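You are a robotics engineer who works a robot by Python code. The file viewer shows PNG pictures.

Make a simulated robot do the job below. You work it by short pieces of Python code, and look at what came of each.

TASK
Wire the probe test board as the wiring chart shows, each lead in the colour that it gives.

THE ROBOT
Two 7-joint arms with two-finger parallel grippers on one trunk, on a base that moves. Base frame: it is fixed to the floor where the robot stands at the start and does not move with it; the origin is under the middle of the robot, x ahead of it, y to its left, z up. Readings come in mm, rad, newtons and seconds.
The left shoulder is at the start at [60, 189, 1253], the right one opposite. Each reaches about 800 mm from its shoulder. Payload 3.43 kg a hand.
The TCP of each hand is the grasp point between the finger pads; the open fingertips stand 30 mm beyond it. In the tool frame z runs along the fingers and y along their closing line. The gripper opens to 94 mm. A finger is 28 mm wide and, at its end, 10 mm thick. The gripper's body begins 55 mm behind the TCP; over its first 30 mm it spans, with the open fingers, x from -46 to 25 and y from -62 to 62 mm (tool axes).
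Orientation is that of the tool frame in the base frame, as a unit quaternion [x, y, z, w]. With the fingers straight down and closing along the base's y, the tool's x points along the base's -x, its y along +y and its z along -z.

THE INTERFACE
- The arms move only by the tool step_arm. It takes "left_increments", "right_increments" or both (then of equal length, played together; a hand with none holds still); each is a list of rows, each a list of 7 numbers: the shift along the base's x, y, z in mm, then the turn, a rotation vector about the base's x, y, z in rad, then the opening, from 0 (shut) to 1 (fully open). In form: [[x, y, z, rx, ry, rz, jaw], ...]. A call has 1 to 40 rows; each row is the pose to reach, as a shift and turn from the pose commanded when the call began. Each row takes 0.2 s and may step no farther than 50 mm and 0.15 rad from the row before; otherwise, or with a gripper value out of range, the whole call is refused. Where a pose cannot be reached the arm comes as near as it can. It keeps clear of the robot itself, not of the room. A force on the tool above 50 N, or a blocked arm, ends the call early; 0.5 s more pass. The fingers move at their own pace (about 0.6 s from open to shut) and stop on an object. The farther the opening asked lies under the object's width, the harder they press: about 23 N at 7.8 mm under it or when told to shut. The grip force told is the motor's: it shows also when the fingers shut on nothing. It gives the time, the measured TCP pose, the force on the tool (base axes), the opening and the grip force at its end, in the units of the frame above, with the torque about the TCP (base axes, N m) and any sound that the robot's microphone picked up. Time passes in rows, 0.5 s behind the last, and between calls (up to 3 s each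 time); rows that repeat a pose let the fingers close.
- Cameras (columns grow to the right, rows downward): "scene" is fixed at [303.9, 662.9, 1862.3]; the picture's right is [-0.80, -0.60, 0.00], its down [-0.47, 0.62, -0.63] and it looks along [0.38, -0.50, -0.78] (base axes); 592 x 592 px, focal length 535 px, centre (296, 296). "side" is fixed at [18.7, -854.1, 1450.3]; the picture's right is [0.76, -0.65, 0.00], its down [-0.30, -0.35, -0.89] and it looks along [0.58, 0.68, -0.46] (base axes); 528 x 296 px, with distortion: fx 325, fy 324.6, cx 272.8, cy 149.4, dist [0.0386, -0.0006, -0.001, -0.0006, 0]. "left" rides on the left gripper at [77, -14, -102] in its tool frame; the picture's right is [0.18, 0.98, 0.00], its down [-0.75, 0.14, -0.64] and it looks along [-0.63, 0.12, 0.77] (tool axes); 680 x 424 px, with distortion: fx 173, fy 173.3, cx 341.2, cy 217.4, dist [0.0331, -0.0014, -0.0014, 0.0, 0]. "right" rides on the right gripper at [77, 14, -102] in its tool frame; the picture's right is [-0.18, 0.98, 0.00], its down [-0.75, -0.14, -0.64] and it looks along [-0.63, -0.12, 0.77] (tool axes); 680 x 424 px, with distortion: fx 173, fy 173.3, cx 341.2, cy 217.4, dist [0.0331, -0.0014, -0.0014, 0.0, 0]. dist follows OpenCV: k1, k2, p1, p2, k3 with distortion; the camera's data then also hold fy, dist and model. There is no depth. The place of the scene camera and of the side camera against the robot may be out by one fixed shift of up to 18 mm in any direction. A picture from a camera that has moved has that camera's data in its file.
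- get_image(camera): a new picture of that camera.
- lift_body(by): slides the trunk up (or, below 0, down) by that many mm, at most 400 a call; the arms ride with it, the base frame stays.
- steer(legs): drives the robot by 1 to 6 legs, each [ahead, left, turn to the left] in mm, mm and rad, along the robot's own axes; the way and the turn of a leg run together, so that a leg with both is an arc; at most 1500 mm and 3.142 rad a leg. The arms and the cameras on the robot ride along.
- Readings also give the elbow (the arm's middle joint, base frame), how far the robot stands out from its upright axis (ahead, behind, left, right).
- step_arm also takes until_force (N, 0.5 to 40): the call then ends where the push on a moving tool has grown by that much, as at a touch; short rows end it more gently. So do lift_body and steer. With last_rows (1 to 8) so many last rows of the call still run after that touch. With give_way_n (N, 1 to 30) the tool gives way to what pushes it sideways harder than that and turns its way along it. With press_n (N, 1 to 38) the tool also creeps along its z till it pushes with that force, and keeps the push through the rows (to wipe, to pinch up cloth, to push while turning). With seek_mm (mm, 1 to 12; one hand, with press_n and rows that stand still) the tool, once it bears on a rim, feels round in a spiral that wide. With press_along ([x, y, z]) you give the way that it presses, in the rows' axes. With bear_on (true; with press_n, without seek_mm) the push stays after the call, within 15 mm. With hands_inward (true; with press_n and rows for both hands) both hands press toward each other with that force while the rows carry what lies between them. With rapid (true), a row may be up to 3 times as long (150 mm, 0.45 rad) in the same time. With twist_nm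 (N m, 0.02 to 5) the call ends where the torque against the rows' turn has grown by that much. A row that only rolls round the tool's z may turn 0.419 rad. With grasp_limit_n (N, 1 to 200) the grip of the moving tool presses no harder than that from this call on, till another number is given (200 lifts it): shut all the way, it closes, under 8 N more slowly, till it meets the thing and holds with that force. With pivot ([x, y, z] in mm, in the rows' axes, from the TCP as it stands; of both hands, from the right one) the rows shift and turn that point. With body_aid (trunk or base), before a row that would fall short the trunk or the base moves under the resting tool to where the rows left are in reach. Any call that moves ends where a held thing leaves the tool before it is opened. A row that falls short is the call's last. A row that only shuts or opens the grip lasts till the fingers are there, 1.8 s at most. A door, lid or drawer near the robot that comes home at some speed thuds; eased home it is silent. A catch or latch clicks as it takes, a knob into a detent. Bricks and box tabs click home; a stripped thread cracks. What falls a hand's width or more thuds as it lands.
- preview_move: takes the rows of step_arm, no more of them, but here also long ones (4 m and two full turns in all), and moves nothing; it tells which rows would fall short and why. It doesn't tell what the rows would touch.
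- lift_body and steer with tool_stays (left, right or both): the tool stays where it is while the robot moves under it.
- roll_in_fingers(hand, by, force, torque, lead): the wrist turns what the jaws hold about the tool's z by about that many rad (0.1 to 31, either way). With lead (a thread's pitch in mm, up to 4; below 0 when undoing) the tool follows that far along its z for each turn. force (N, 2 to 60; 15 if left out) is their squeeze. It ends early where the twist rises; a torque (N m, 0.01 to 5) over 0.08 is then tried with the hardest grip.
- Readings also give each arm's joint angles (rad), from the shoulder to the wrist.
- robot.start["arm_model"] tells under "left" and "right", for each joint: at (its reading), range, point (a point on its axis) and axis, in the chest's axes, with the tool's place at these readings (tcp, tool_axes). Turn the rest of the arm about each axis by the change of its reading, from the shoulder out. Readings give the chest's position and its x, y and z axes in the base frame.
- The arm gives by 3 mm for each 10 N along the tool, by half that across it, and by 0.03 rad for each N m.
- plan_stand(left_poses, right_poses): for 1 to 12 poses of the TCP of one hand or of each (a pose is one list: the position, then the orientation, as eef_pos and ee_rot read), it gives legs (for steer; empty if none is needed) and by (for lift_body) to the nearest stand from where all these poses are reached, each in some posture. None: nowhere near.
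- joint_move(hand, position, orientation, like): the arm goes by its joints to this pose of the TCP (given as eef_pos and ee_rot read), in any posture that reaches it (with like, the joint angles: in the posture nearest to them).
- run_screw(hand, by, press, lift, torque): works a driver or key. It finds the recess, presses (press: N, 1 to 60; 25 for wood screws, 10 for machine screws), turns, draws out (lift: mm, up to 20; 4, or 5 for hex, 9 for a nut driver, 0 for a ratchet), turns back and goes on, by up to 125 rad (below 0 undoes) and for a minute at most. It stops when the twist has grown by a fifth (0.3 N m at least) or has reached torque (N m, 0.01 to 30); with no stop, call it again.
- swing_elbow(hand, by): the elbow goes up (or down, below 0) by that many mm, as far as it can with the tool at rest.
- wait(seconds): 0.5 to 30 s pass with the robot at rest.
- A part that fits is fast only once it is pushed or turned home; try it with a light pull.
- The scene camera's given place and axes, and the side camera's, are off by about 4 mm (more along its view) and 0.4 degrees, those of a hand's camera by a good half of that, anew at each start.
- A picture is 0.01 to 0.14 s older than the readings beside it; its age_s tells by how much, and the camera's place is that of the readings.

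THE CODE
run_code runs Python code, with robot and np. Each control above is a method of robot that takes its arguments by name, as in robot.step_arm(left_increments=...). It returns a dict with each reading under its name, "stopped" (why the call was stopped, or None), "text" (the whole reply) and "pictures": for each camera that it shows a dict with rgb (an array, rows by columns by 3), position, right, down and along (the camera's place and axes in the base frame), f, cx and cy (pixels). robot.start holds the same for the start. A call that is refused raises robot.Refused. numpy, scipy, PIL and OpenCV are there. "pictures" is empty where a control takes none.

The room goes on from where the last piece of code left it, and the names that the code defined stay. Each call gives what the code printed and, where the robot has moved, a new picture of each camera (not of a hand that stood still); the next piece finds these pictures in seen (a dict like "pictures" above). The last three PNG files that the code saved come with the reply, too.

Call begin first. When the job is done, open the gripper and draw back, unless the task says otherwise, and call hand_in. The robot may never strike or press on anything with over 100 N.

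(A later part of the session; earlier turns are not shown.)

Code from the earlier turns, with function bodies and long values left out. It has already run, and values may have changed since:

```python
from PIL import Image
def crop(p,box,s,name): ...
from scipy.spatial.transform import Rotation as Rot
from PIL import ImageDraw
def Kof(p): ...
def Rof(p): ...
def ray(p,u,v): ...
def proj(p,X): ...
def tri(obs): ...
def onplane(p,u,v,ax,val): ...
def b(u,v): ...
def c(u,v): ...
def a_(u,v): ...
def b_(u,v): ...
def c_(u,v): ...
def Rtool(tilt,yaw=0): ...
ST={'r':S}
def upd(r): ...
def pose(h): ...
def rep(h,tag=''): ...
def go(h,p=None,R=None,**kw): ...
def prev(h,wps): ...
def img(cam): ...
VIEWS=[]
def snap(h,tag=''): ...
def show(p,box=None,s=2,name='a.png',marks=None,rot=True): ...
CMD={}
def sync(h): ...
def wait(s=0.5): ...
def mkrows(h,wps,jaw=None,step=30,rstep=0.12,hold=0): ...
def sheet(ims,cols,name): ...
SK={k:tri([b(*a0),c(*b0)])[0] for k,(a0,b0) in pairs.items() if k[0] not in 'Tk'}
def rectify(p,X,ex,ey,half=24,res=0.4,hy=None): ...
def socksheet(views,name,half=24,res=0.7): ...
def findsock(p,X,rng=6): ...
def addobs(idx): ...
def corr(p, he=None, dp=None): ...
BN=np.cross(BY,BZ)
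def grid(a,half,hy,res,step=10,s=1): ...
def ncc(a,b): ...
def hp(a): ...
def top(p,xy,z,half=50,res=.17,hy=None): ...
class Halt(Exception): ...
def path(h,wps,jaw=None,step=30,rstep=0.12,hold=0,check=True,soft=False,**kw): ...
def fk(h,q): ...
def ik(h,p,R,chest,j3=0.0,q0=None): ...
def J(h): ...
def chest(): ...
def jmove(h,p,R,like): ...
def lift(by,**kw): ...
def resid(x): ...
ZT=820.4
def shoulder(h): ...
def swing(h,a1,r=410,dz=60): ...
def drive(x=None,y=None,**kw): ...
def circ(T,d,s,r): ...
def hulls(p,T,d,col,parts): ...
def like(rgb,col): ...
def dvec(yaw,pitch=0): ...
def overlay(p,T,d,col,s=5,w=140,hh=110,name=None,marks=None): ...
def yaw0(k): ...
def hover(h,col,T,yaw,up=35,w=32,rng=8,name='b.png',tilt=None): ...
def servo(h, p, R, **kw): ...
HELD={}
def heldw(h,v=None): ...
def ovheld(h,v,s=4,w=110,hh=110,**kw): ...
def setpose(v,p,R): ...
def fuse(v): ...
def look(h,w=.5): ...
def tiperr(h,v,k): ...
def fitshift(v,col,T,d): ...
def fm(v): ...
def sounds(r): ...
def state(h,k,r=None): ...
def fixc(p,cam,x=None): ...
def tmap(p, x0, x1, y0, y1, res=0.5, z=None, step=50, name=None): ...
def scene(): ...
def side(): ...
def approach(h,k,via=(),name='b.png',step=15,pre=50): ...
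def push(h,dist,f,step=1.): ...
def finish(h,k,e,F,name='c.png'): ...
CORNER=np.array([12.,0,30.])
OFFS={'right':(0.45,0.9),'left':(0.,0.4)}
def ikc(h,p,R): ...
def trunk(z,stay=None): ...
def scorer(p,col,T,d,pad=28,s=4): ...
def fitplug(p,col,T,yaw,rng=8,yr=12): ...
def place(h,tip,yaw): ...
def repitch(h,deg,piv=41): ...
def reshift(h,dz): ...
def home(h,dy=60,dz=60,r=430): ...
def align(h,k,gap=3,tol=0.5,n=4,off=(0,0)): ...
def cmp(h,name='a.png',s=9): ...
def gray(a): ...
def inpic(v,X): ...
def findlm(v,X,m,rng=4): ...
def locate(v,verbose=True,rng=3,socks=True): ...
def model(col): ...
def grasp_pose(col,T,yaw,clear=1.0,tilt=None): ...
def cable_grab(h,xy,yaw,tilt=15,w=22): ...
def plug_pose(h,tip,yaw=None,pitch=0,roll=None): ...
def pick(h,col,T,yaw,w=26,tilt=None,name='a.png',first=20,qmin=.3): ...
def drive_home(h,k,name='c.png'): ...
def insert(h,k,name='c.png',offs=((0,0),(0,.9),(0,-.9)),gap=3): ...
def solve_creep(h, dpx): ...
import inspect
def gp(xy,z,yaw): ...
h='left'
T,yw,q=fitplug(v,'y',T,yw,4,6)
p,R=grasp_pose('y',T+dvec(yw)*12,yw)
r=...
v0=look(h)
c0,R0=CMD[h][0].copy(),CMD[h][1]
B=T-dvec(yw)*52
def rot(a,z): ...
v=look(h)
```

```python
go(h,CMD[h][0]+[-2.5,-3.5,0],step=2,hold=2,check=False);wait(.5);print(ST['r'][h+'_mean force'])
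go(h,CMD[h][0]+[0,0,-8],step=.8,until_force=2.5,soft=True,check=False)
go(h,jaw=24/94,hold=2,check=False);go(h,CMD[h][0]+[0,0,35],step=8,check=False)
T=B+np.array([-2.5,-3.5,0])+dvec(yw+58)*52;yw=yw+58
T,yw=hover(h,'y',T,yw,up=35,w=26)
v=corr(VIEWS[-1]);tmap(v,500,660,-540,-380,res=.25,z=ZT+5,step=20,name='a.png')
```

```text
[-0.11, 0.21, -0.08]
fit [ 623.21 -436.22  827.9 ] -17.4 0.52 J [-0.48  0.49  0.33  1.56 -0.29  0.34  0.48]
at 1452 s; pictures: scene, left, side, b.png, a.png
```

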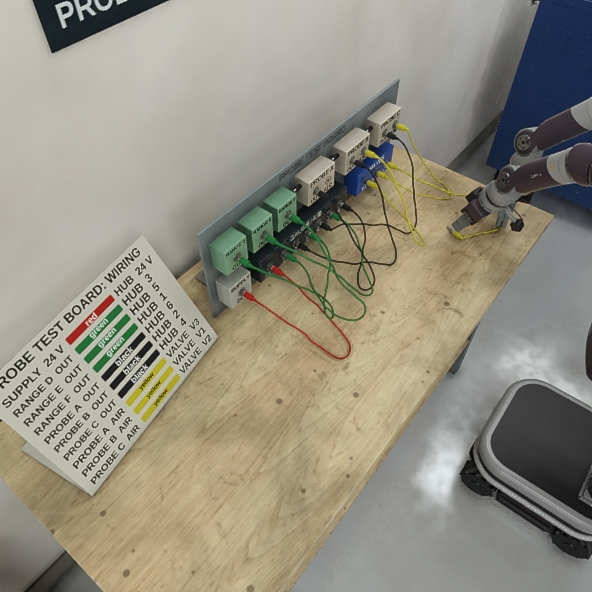

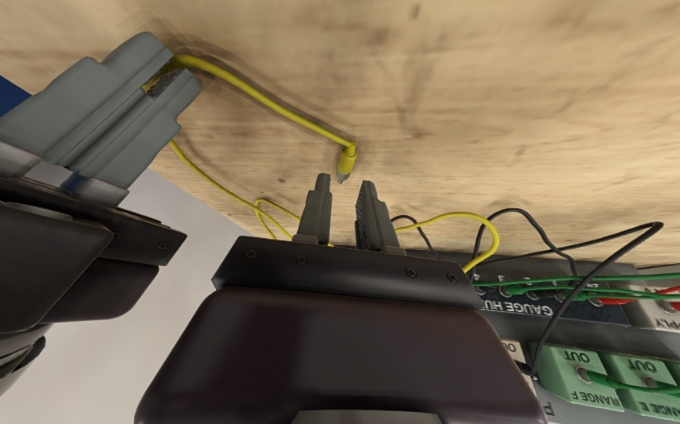

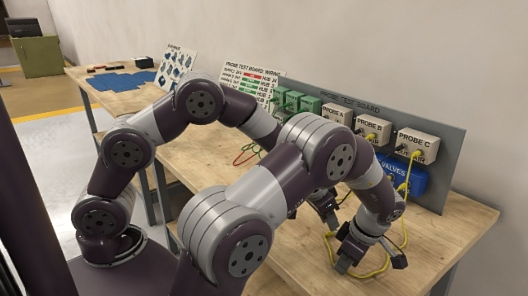

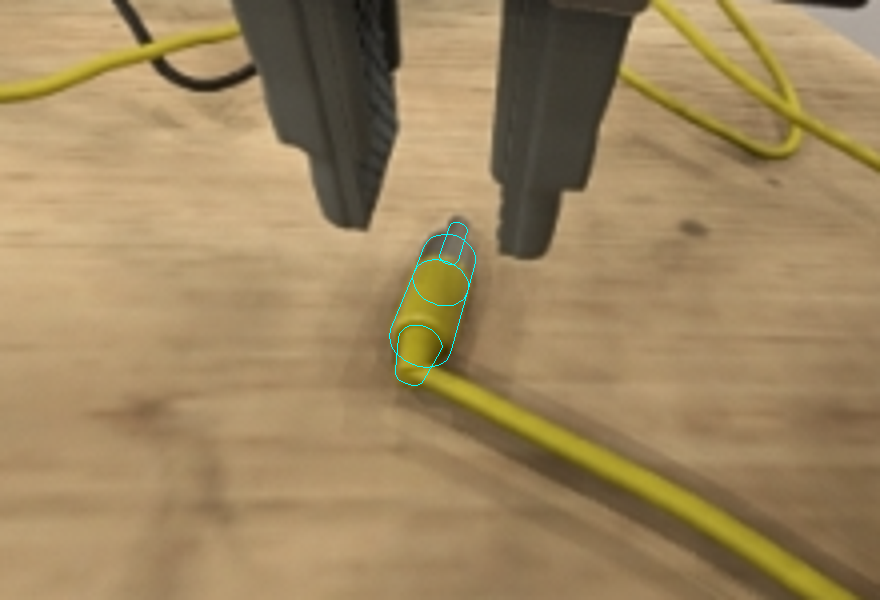

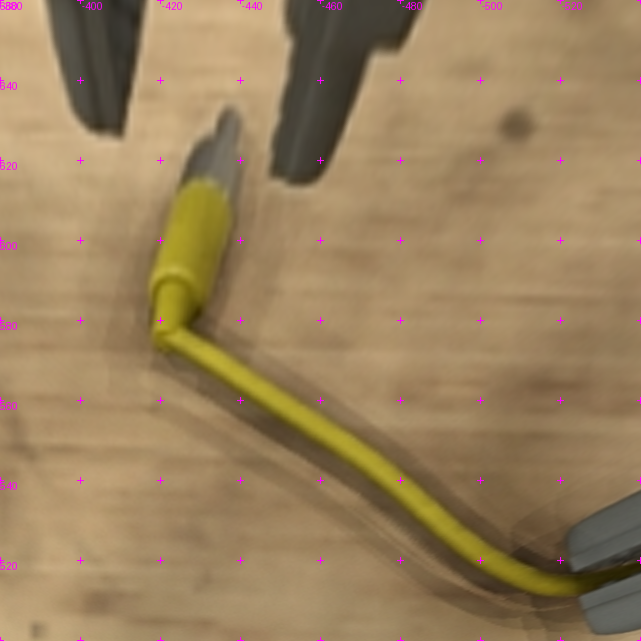

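```python
src=inspect.getsource(pick).replace('def pick(','def pick2(mid,').replace("    path(h,[(c0+[0,0,z]","    if 9.5<w1<15.5: mid()\n    path(h,[(c0+[0,0,z]")
exec(src)
def mid():
    go('right',jaw=24/94,hold=2,check=False)
    c=CMD['right'][0].copy()
    path('right',[(c+[0,-5,30],None),(c+[0,-40,90],None)],step=12)
pick2(mid,'left','y',T,yw)
cmp('left','b.png')
```

```text
fit [ 622.59 -435.8   827.9 ] -16.2 0.52
touch True off [0.99 0.36 0.24]
Traceback (most recent call last):
  File "code119", line 7, in <module>
    pick2(mid,'left','y',T,yw)
    ~~~~~^^^^^^^^^^^^^^^^^^^^^
  File "code119", line 6, in mid
    path('right',[(c+[0,-5,30],None),(c+[0,-40,90],None)],step=12)
    ~~~~^^^^^^^^^^^^^^^^^^^^^^^^^^^^^^^^^^^^^^^^^^^^^^^^^^^^^^^^^^
  File "code11", line 9, in path
    if not t.startswith('every row is in reach'): raise Halt(t)
                                                  ^^^^^^^^^^^^^
Halt: right hand would fall short: row 7, 8, 9 (row 7: joint 6 at its end (1 is at the shoulder); short by 6.0 mm and 0.0 rad; another posture of the arm reaches the last pose; with body_aid the robot looks for a place from which the rows are in reach)
at 1463 s; pictures: scene, right, left, side
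```

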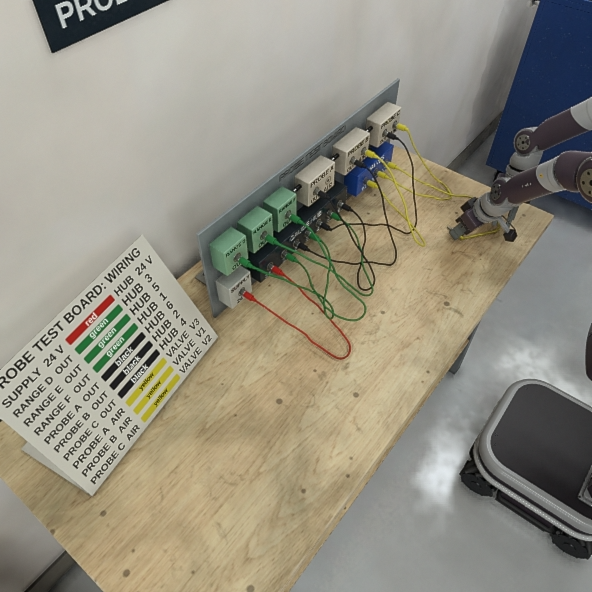

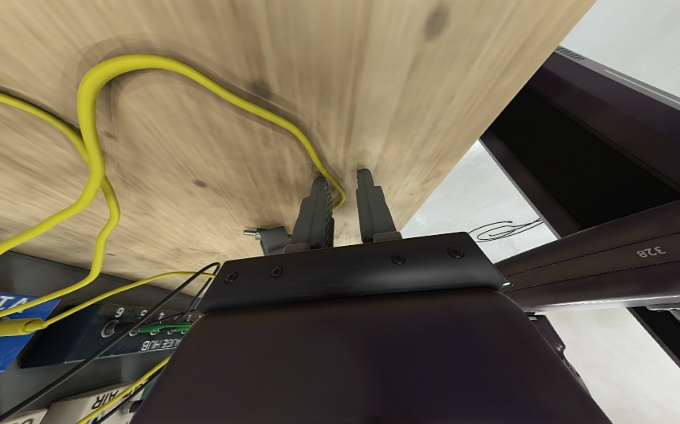

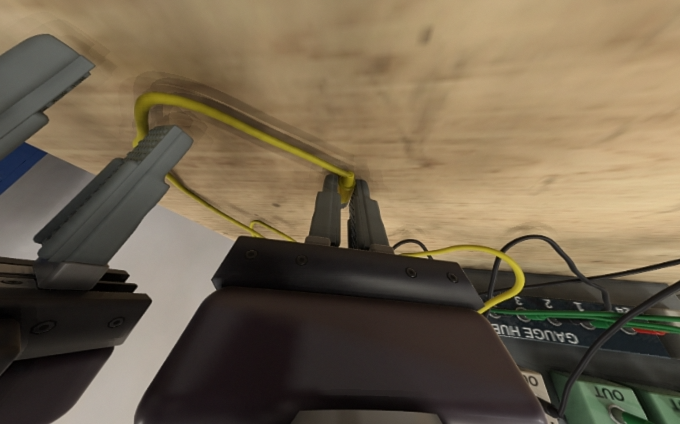

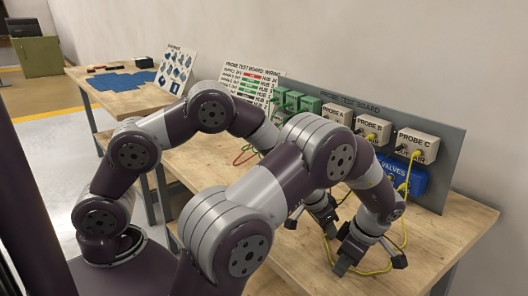

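```python
c=CMD['right'][0].copy()
path('right',[(c+[0,-5,32],None),(c+[-5,-60,65],Rtool(20,85)),(c+[-10,-120,120],Rtool(25,45)),([510,-690,1050],Rtool(28,0))],step=20)
h='left';c0=CMD[h][0].copy()
path(h,[(c0+[0,0,z],None) for z in (1,2.5,4.5,7,10,14,19,25,30)],hold=2,check=False);v2=look(h)
print('width',ST['r'][h+'_gripper_width'],'F',ST['r'][h+'_mean force'],'J',J(h))
sheet([ovheld(h,x,s=4,w=80,hh=80) for x in (HELD[h]['v0'],HELD[h]['v'],v2)],3,'a.png')
cmp(h,'b.png')
```

```text
width 13.8 F [-0.52, -0.47, -0.16] J [-0.47  0.53  0.32  1.54 -0.24  0.34  0.4 ]
at 1470 s; pictures: scene, right, left, side, a.png, b.png
```

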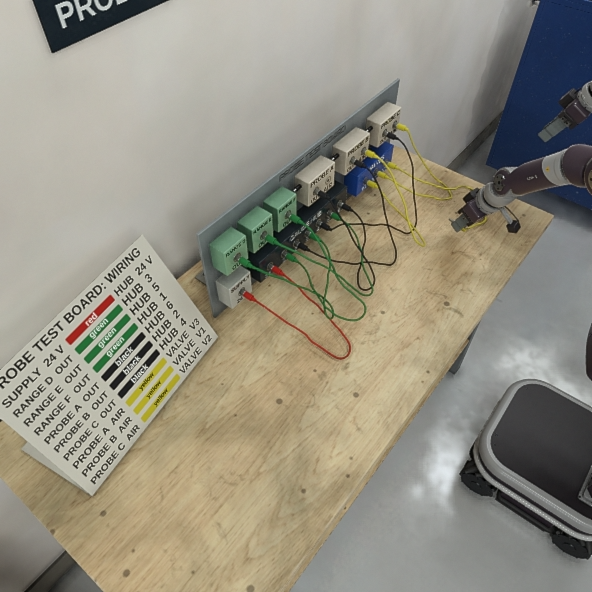

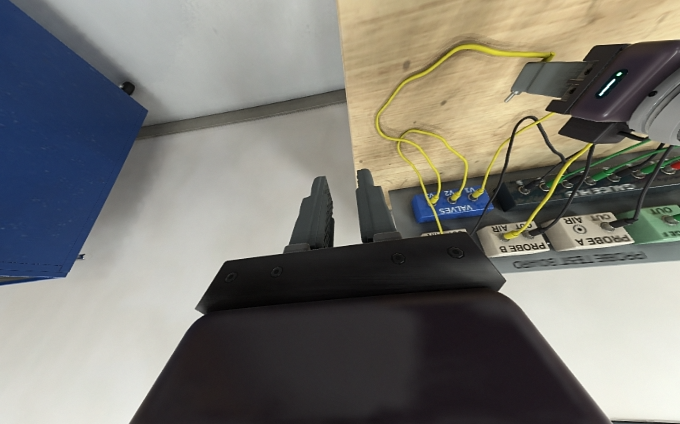

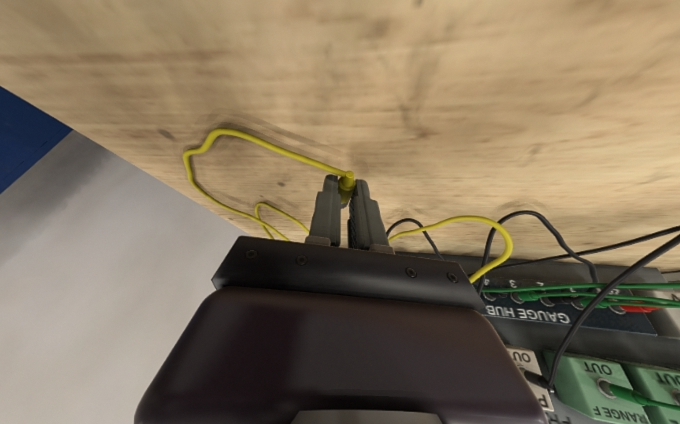

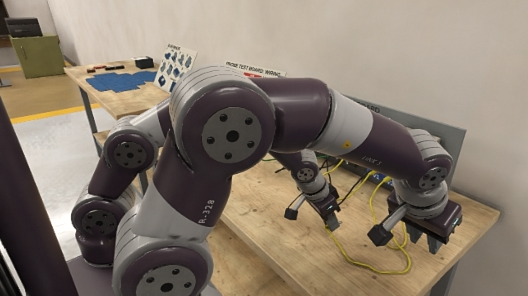

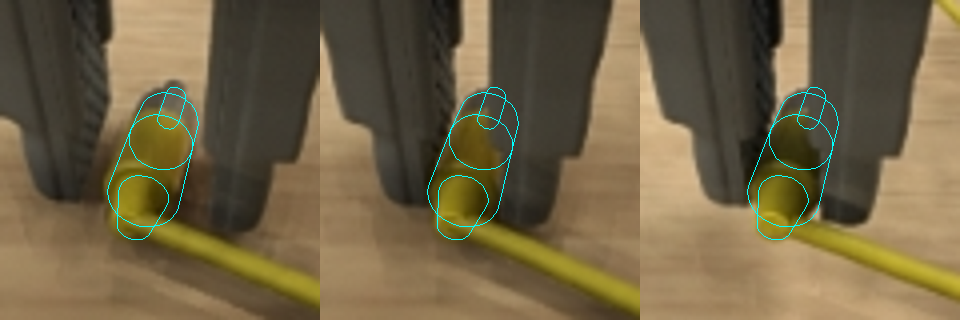

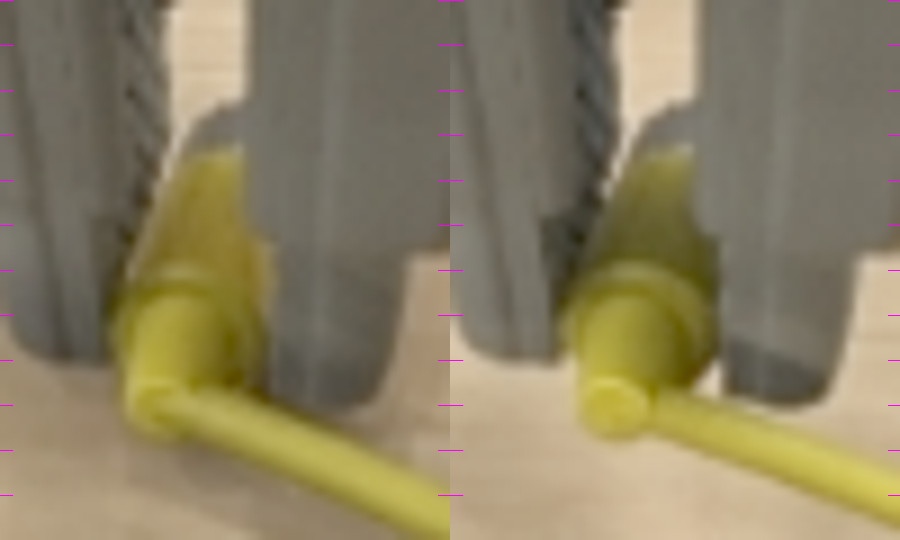

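```python
path(h,[plug_pose(h,[635,-425,915],-10),plug_pose(h,[660,-395,990],-3),plug_pose(h,[690,-340,1045],0)],step=18)
print(J(h))
trunk(1110,'left');sync('left');sync('right');print(J(h))
drive(x=140,y=-385,tool_stays='left');print(J(h),chest(),pose(h)[0])
v=look(h);cmp(h,'b.png');print(ST['r'][h+'_mean force'])
```

```text
[-0.3   0.52  0.05  1.21 -0.16  0.95  0.37]
[-0.3   0.53  0.15  1.34 -0.2   0.7   0.43]
base [137.8, -379.0, -0.006]
[-0.38  0.27  0.26  1.65 -0.3   0.58  0.6 ] [ 139.8 -382.6 1106.9] [ 653.1 -340.8 1069.2]
[0.3, 0.36, -0.36]
at 1479 s; pictures: scene, right, left, side, b.png
```

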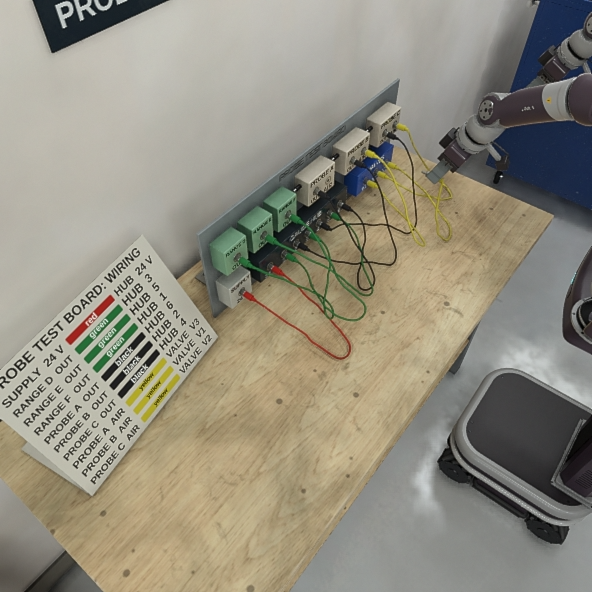

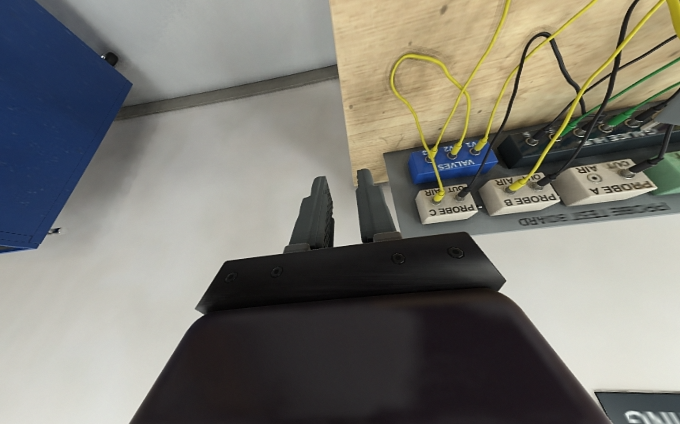

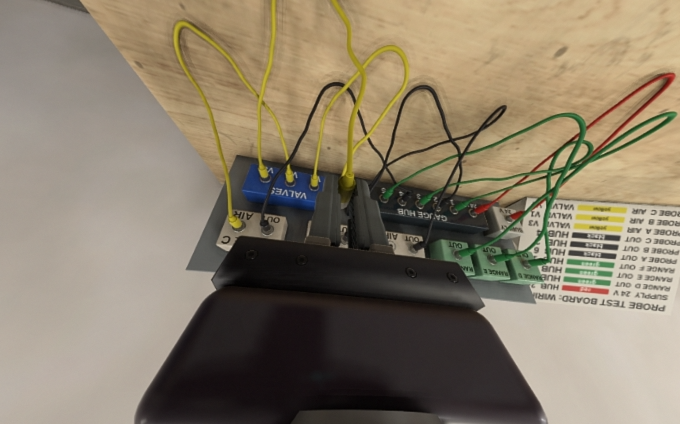

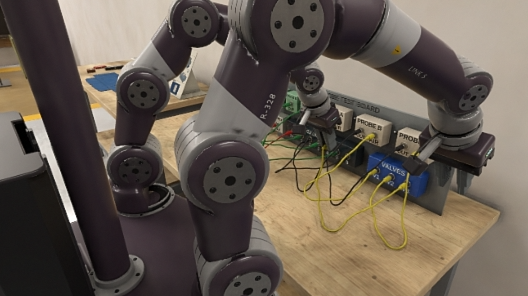

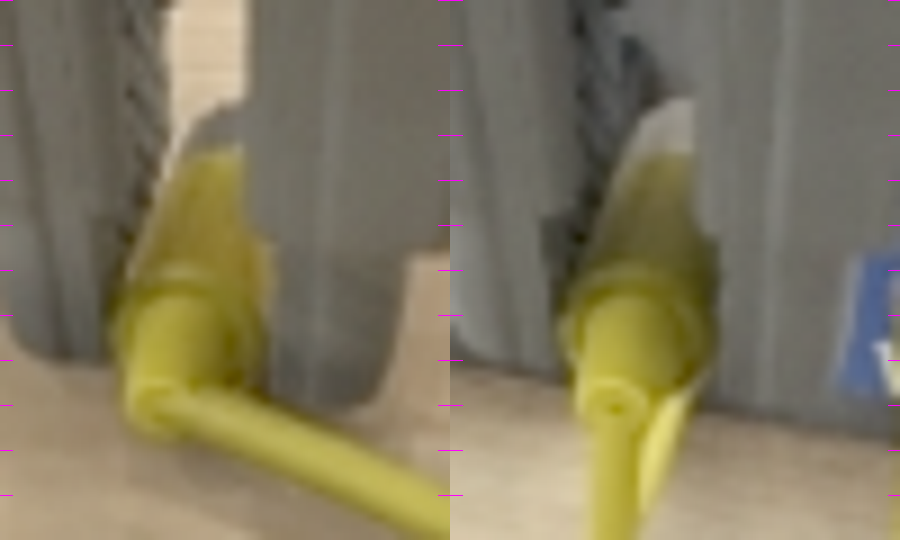

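```python
trunk(1180,'left');sync('left');sync('right')
r=path(h,[plug_pose(h,[700,-310,1100],0),plug_pose(h,[730,-225,1105]),plug_pose(h,[780,-205,1065])],step=12,until_force=4,soft=True)
print(r['stopped'],J(h))
v=look(h);cmp(h,'b.png');print(ST['r'][h+'_mean force'])
print(prev(h,[plug_pose(h,SK['Aa']-BN*50),plug_pose(h,SK['Aa']+BN*13)]))
```

```text
None [-0.01  0.53  0.22  1.45  0.01  0.51 -0.02]
[0.25, -0.04, -0.56]
every row is in reach
at 1491 s; pictures: scene, right, left, side, b.png
```

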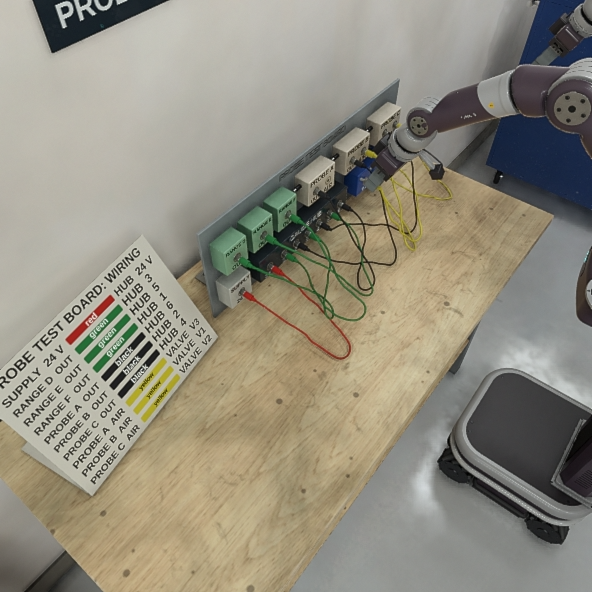

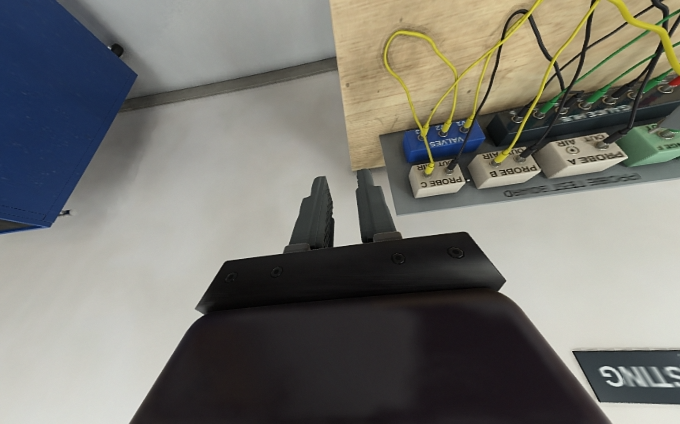

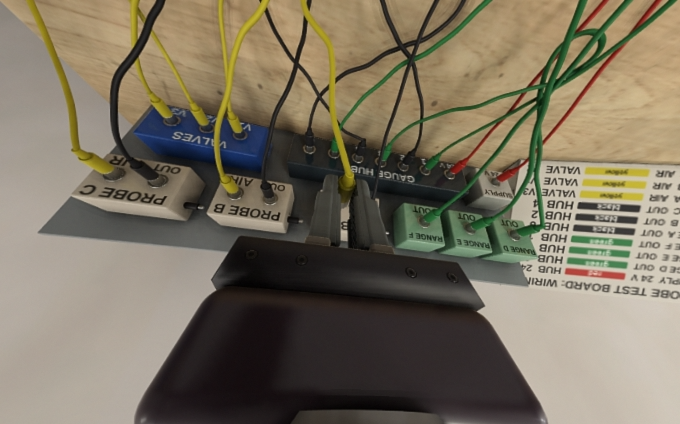

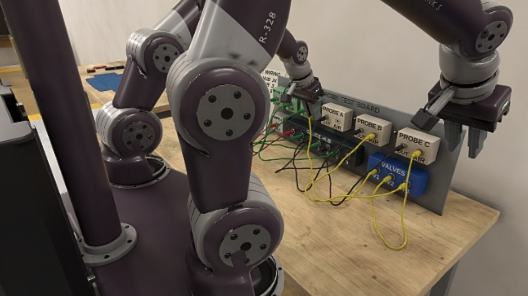

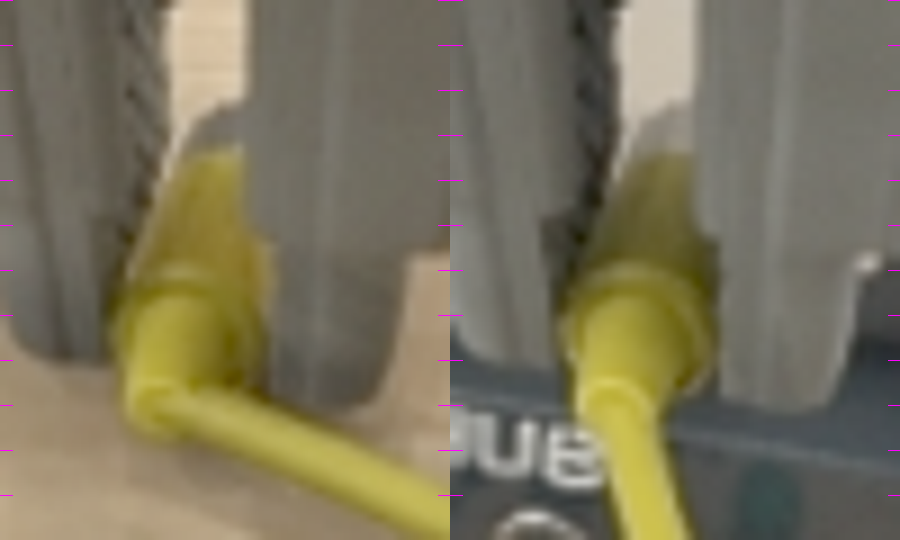

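```python
approach(h,'Aa',step=10)
cmp(h,'a.png')
```

```text
locate 14 [-0.76 -0.01  0.12] rms 0.125
(array([-20.83,   0.56,   1.23]), array([0.12, 0.13])) J [-0.01  0.87  0.13  1.1   0.01  0.61 -0.02] F [0.22, 0.03, -0.38] w 13.8
at 1494 s; pictures: scene, left, side, b.png, a.png
```

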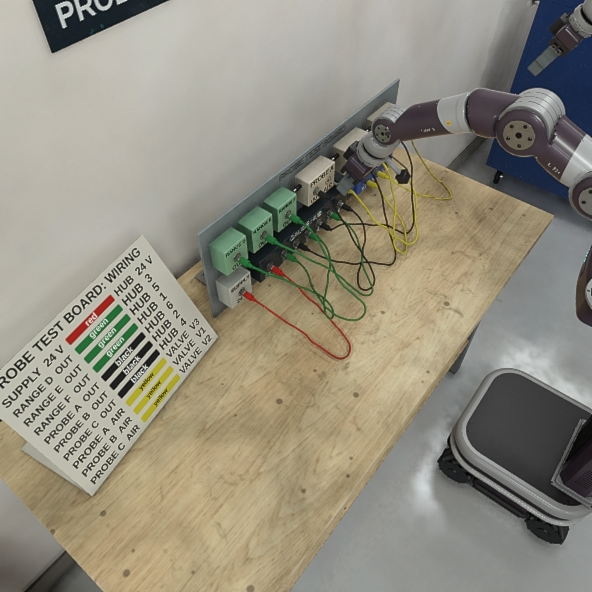

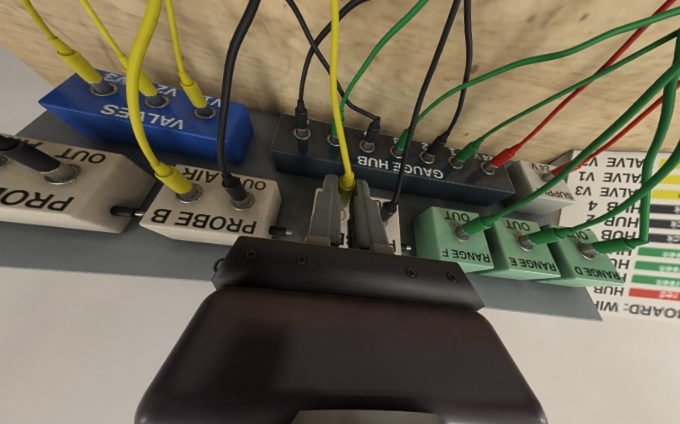

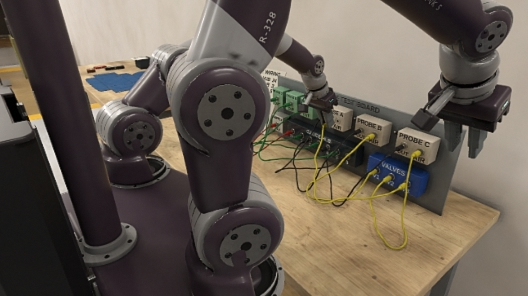

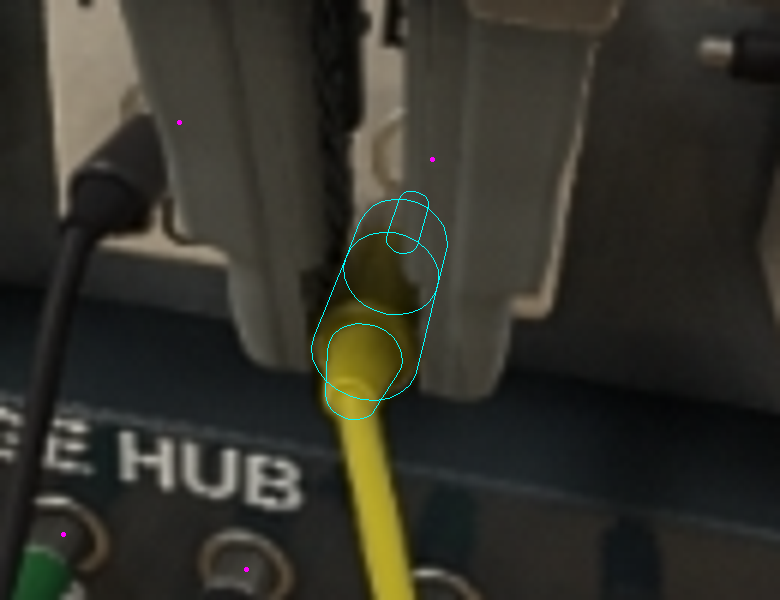

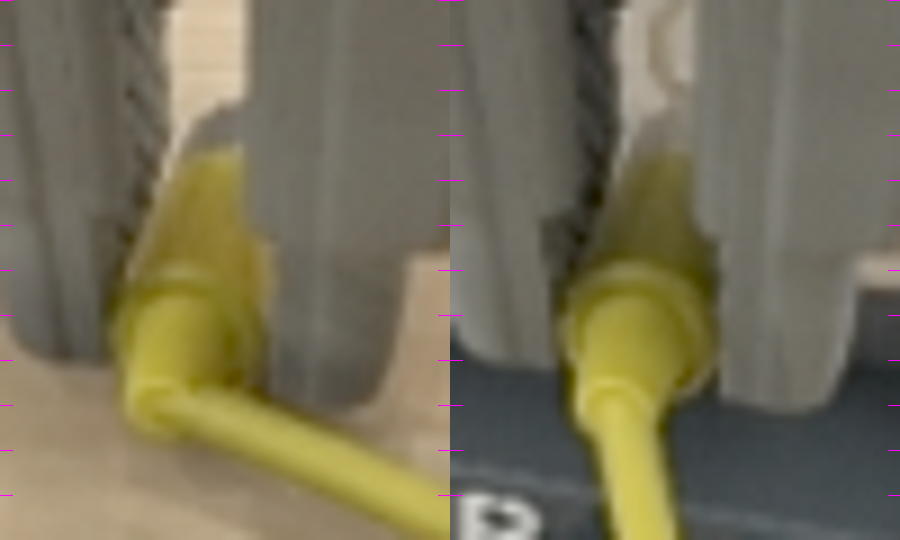

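```python
go(h,*plug_pose(h,SK['Aa']-BN*8),step=6,hold=1)
insert(h,'Aa')
```

```text
aligned [-3.44  0.33  0.25] 1
first (0, 0) [4.09 0.25 0.27] [-1.52 -1.05  0.32] []
home [9.39 0.26 0.22] [-7.67  0.25  1.03] ['heard: snap'] True
pull [9.37 0.28 0.24] [ 2.95 -0.28 -0.36] []
again [9.4  0.28 0.23] [-2.87 -0.37  2.31] []
released Aa []
at 1514 s; pictures: scene, left, side, c.png
```

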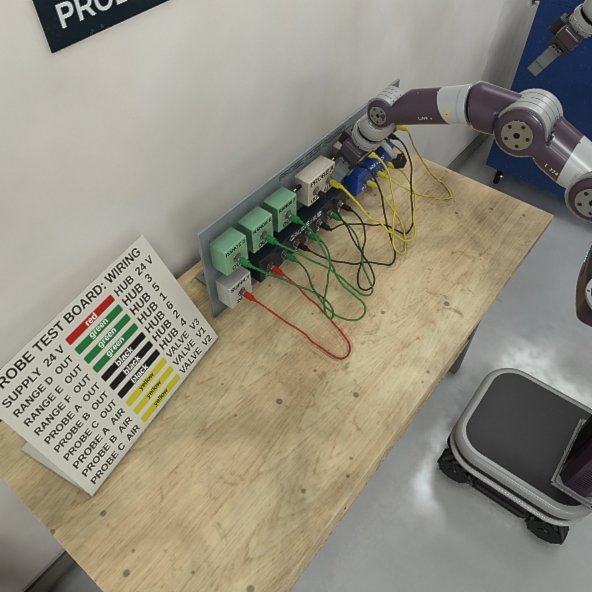

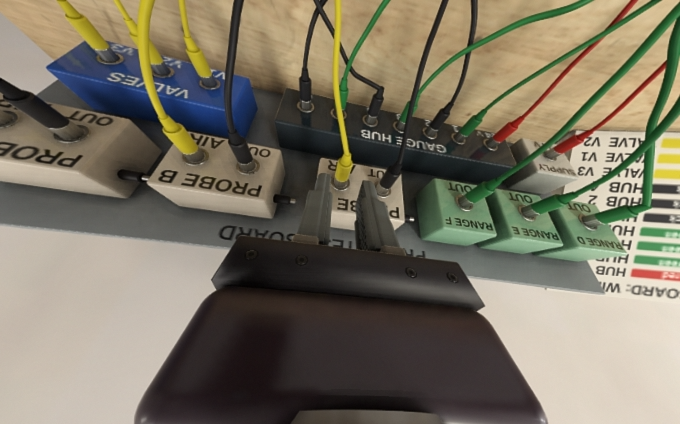

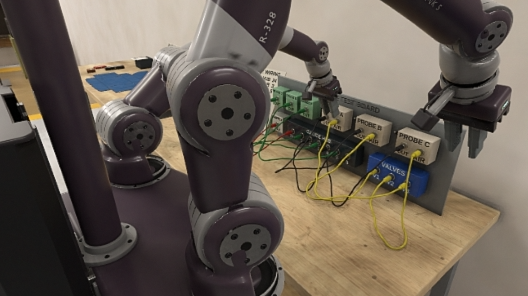

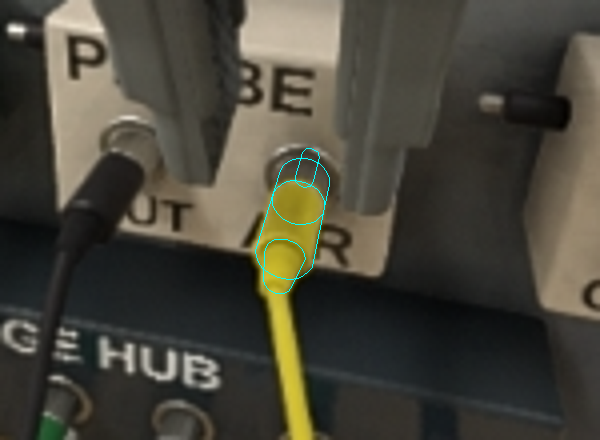

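```python
path('left',[([780,-205,1130],None),([660,-200,1190],Rtool(28,0))],step=30)
drive(x=70,y=-200);sync('left');sync('right')
trunk(1170);sync('left');sync('right')
go('left',[640,10,1130],Rtool(22,0),jaw=1,step=30,hold=2)
go('right',[640,-380,1130],Rtool(22,0),jaw=1,step=30,hold=2)
vl=locate(look('left'));vr=locate(look('right'))
show(vl,(120,0,600,270),2.6,'a.png');show(vr,(120,0,600,270),2.6,'b.png')
crop(img('side'),(215,70,475,270),4.5,'c.png')
```

```text
base [71.3, -202.7, -0.009]
locate 14 [0.4  0.56 0.03] rms 0.125
locate 15 [ 0.99  1.03 -0.98] rms 0.1
at 1525 s; pictures: scene, right, left, side, a.png, b.png, c.png
```

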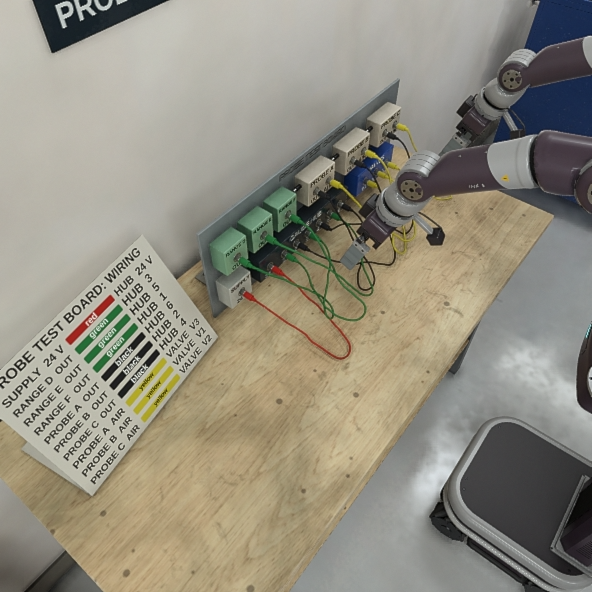

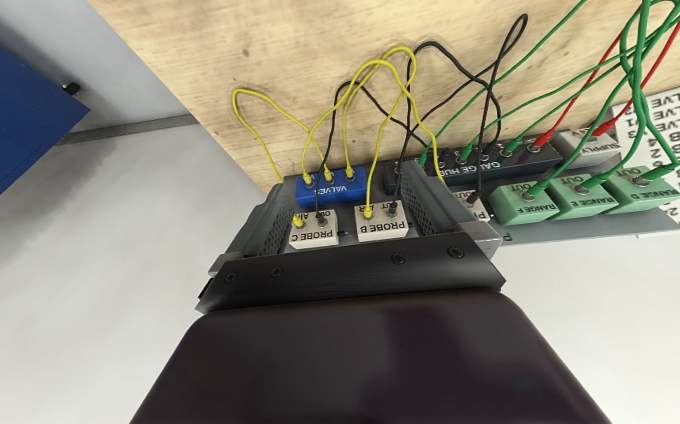

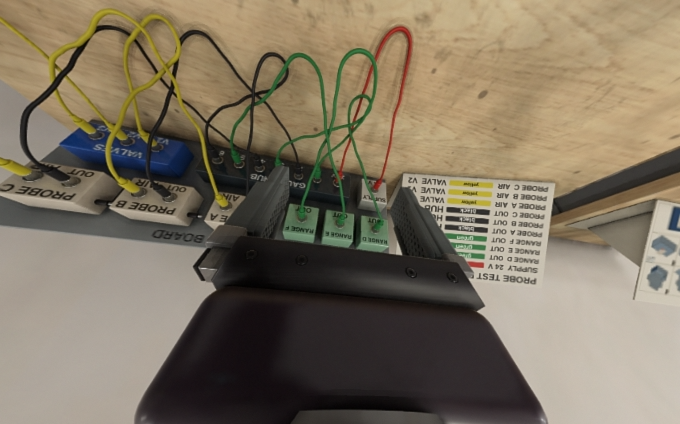

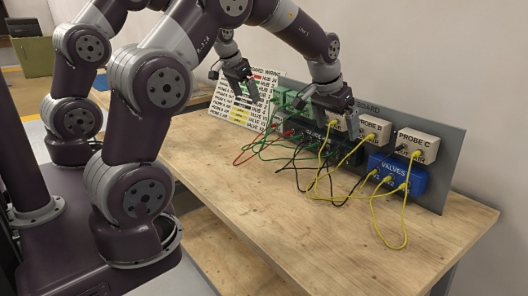

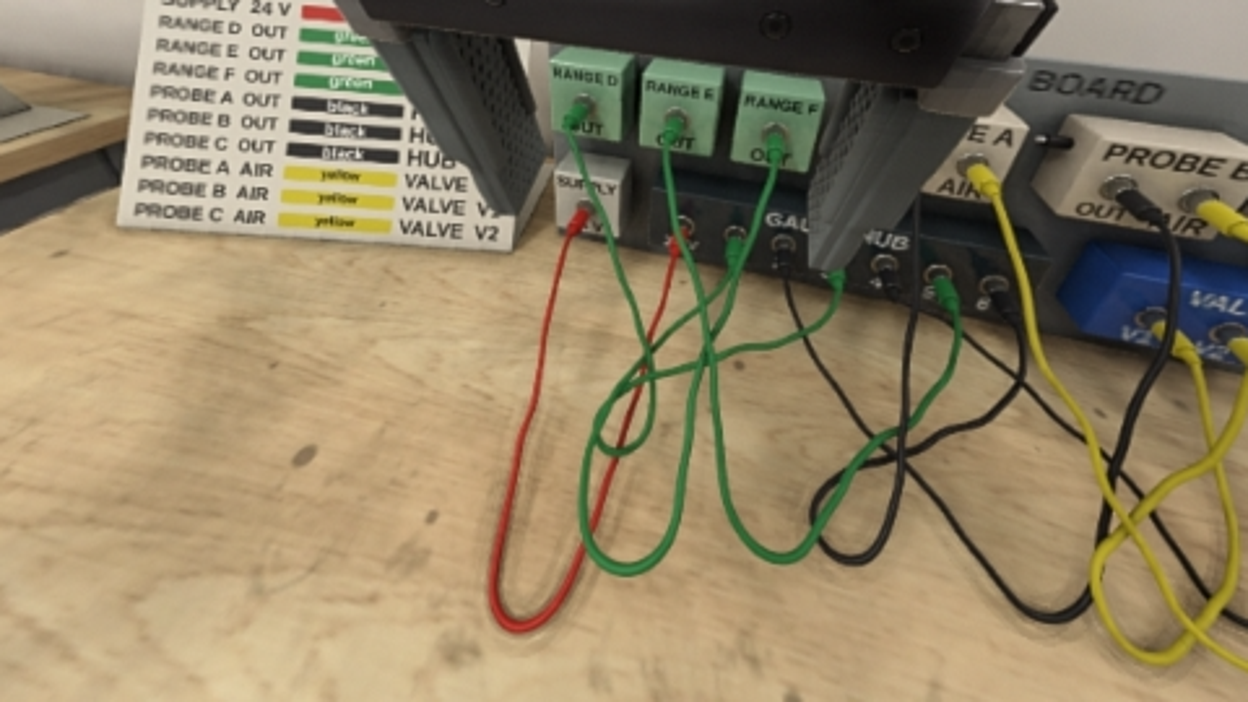

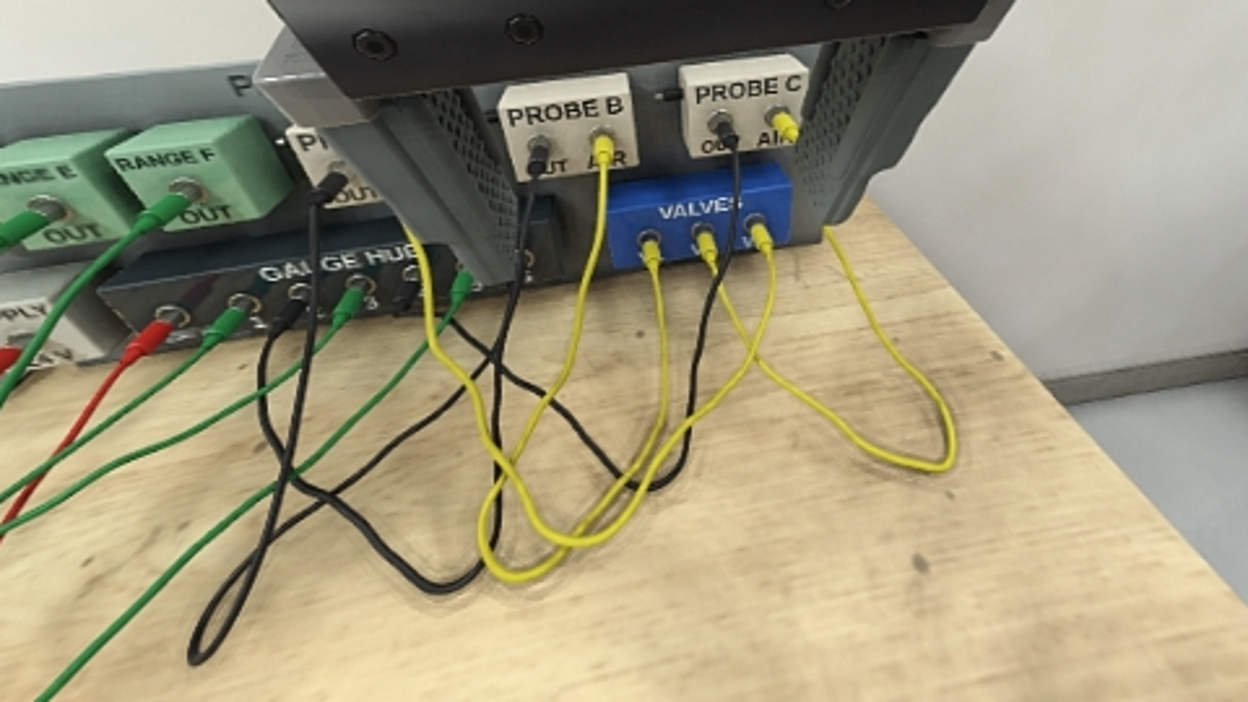

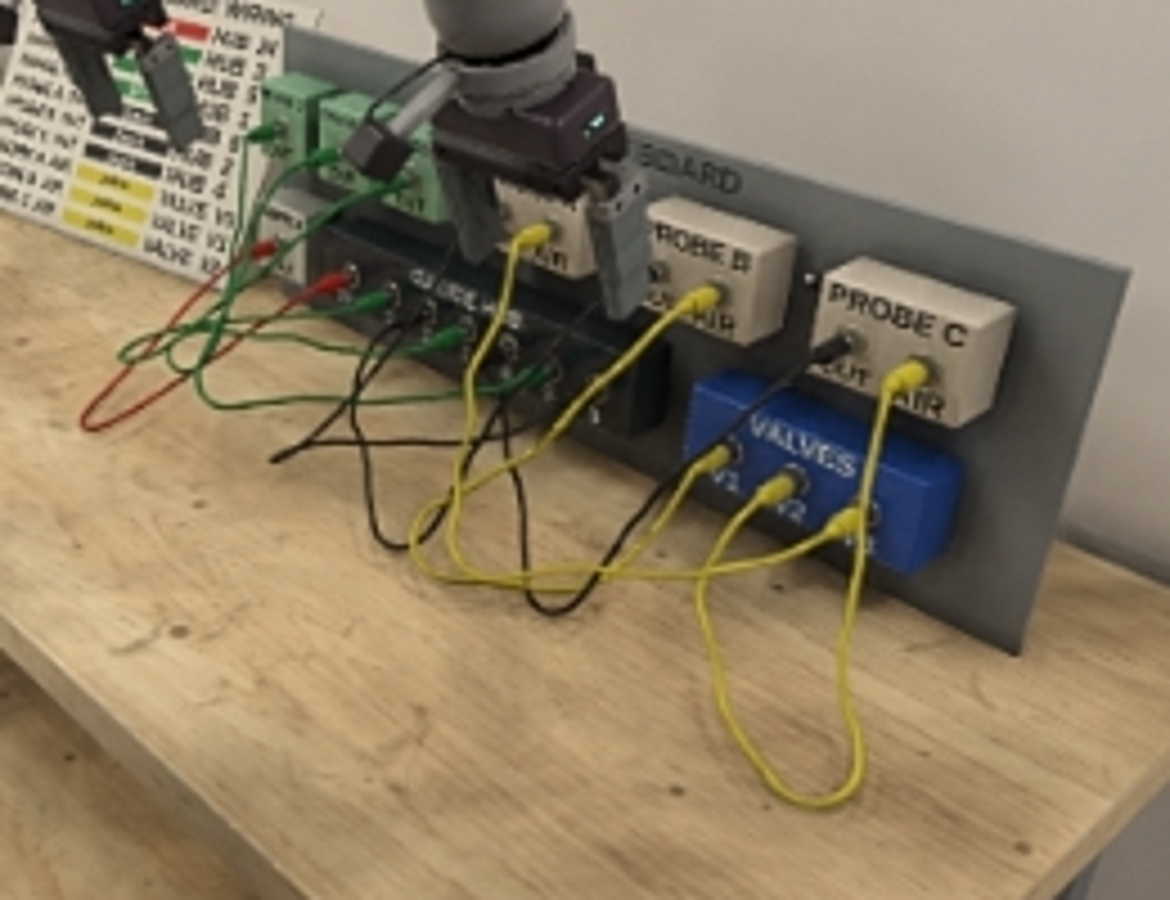

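```python
COL=dict(S='r',H24='r',D='g',E='g',F='g',H1='g',H3='g',H5='g',Ao='k',Bo='k',Co='k',H2='k',H4='k',H6='k',Aa='y',Ba='y',Ca='y',V1='y',V2='y',V3='y')
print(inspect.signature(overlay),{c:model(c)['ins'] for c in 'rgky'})
go('left',[690,-50,1120],Rtool(38,0),jaw=1,step=30,hold=2)
go('right',[690,-370,1120],Rtool(38,0),jaw=1,step=30,hold=2)
vl2=locate(look('left'));vr2=locate(look('right'))
def tile(v,k,s=5,w=24):
    m=model(COL[k]);T=SK[k]+BN*m['ins'];c=proj(v,[T-BN*28])[0];box=(int(c[0])-w,int(c[1])-w,int(c[0])+w,int(c[1])+w)
    a=(255*(v['rgb']/255.)**0.7).astype('u1');im=Image.fromarray(a).crop(box).resize((2*w*s,2*w*s),Image.BICUBIC);d=ImageDraw.Draw(im)
    for c_ in (m['body'][0],m['body'][1]):
        P=(proj(v,circ(T,BN,*c_))+.5-box[:2])*s;d.line([tuple(x) for x in P]+[tuple(P[0])],fill=(0,255,255))
    im=im.rotate(180);ImageDraw.Draw(im).text((3,3),k,fill=(255,0,255));return im
sheet([tile(vl2,k) for k in ['D','E','F','Ao','Aa','S','H24','H1','H2','H3']],5,'a.png')
sheet([tile(vr2,k) for k in ['Bo','Ba','Co','Ca','H4','H5','H6','V1','V2','V3']],5,'b.png')
show(vl,(390,160,570,300),5,'c.png')
```

```text
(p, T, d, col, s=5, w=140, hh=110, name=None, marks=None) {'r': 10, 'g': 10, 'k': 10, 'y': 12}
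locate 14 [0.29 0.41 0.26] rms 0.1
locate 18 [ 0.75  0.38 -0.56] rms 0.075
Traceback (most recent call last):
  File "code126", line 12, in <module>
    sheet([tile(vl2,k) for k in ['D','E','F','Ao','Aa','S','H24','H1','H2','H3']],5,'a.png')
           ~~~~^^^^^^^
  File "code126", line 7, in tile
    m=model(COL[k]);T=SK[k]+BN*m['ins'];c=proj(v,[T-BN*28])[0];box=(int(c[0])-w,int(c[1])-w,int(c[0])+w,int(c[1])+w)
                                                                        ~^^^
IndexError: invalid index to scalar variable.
at 1529 s; pictures: scene, right, left, side
```

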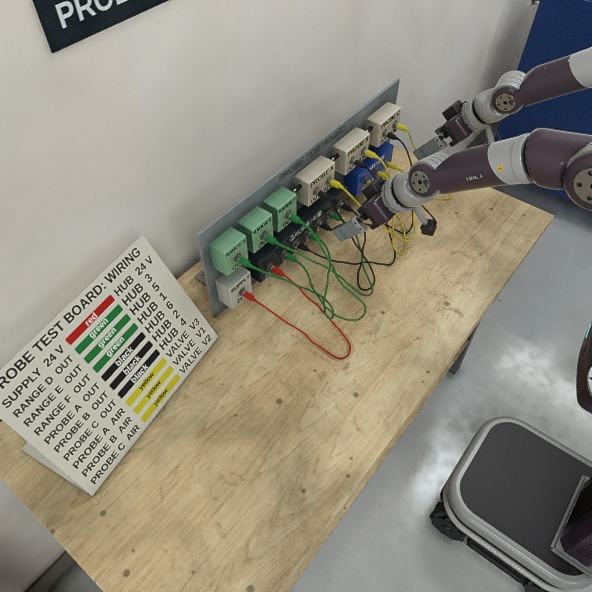

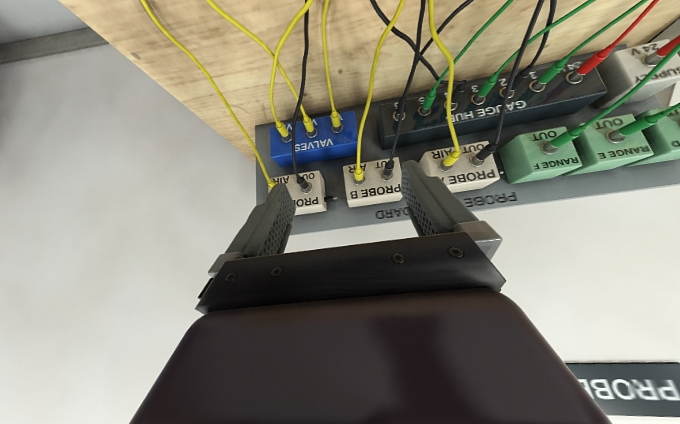

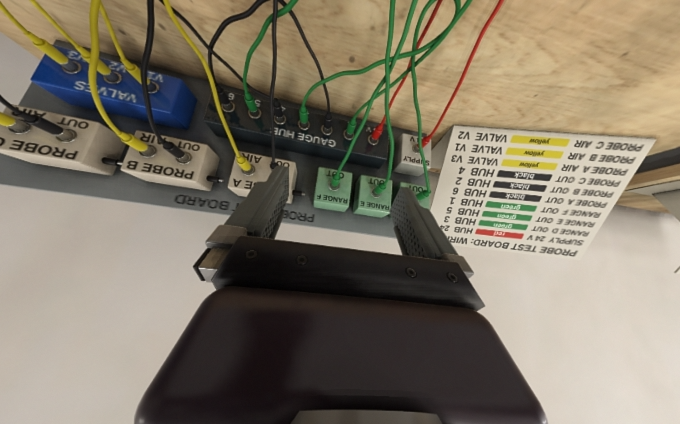

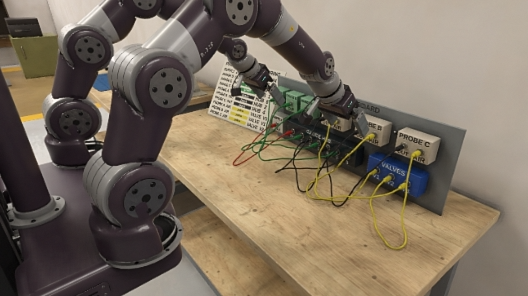

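```python
def tile(v,k,s=4,w=30):
    m=model(COL[k]);T=SK[k]+BN*m['ins'];c=np.ravel(proj(v,[T-BN*28]));box=(int(c[0])-w,int(c[1])-w,int(c[0])+w,int(c[1])+w)
    a=(255*(v['rgb']/255.)**0.7).astype('u1');im=Image.fromarray(a).crop(box).resize((2*w*s,2*w*s),Image.BICUBIC);d=ImageDraw.Draw(im)
    for c_ in (m['body'][0],m['body'][1]):
        P=(proj(v,circ(T,BN,*c_))+.5-box[:2])*s;d.line([tuple(x) for x in P]+[tuple(P[0])],fill=(0,255,255))
    im=im.rotate(180);ImageDraw.Draw(im).text((3,3),k,fill=(255,0,255));return im
sheet([tile(vr,'D')]+[tile(vr2,k) for k in ['E','F','Ao','Aa','S','H24','H1','H2','H3']],5,'a.png')
sheet([tile(vl2,k) for k in ['Bo','Ba','Co','Ca','H4','H5','H6','V1','V2','V3']],5,'b.png')
show(vl2,(420,115,670,270),4,'c.png')
```

```text
at 1529 s; pictures: a.png, b.png, c.png
```

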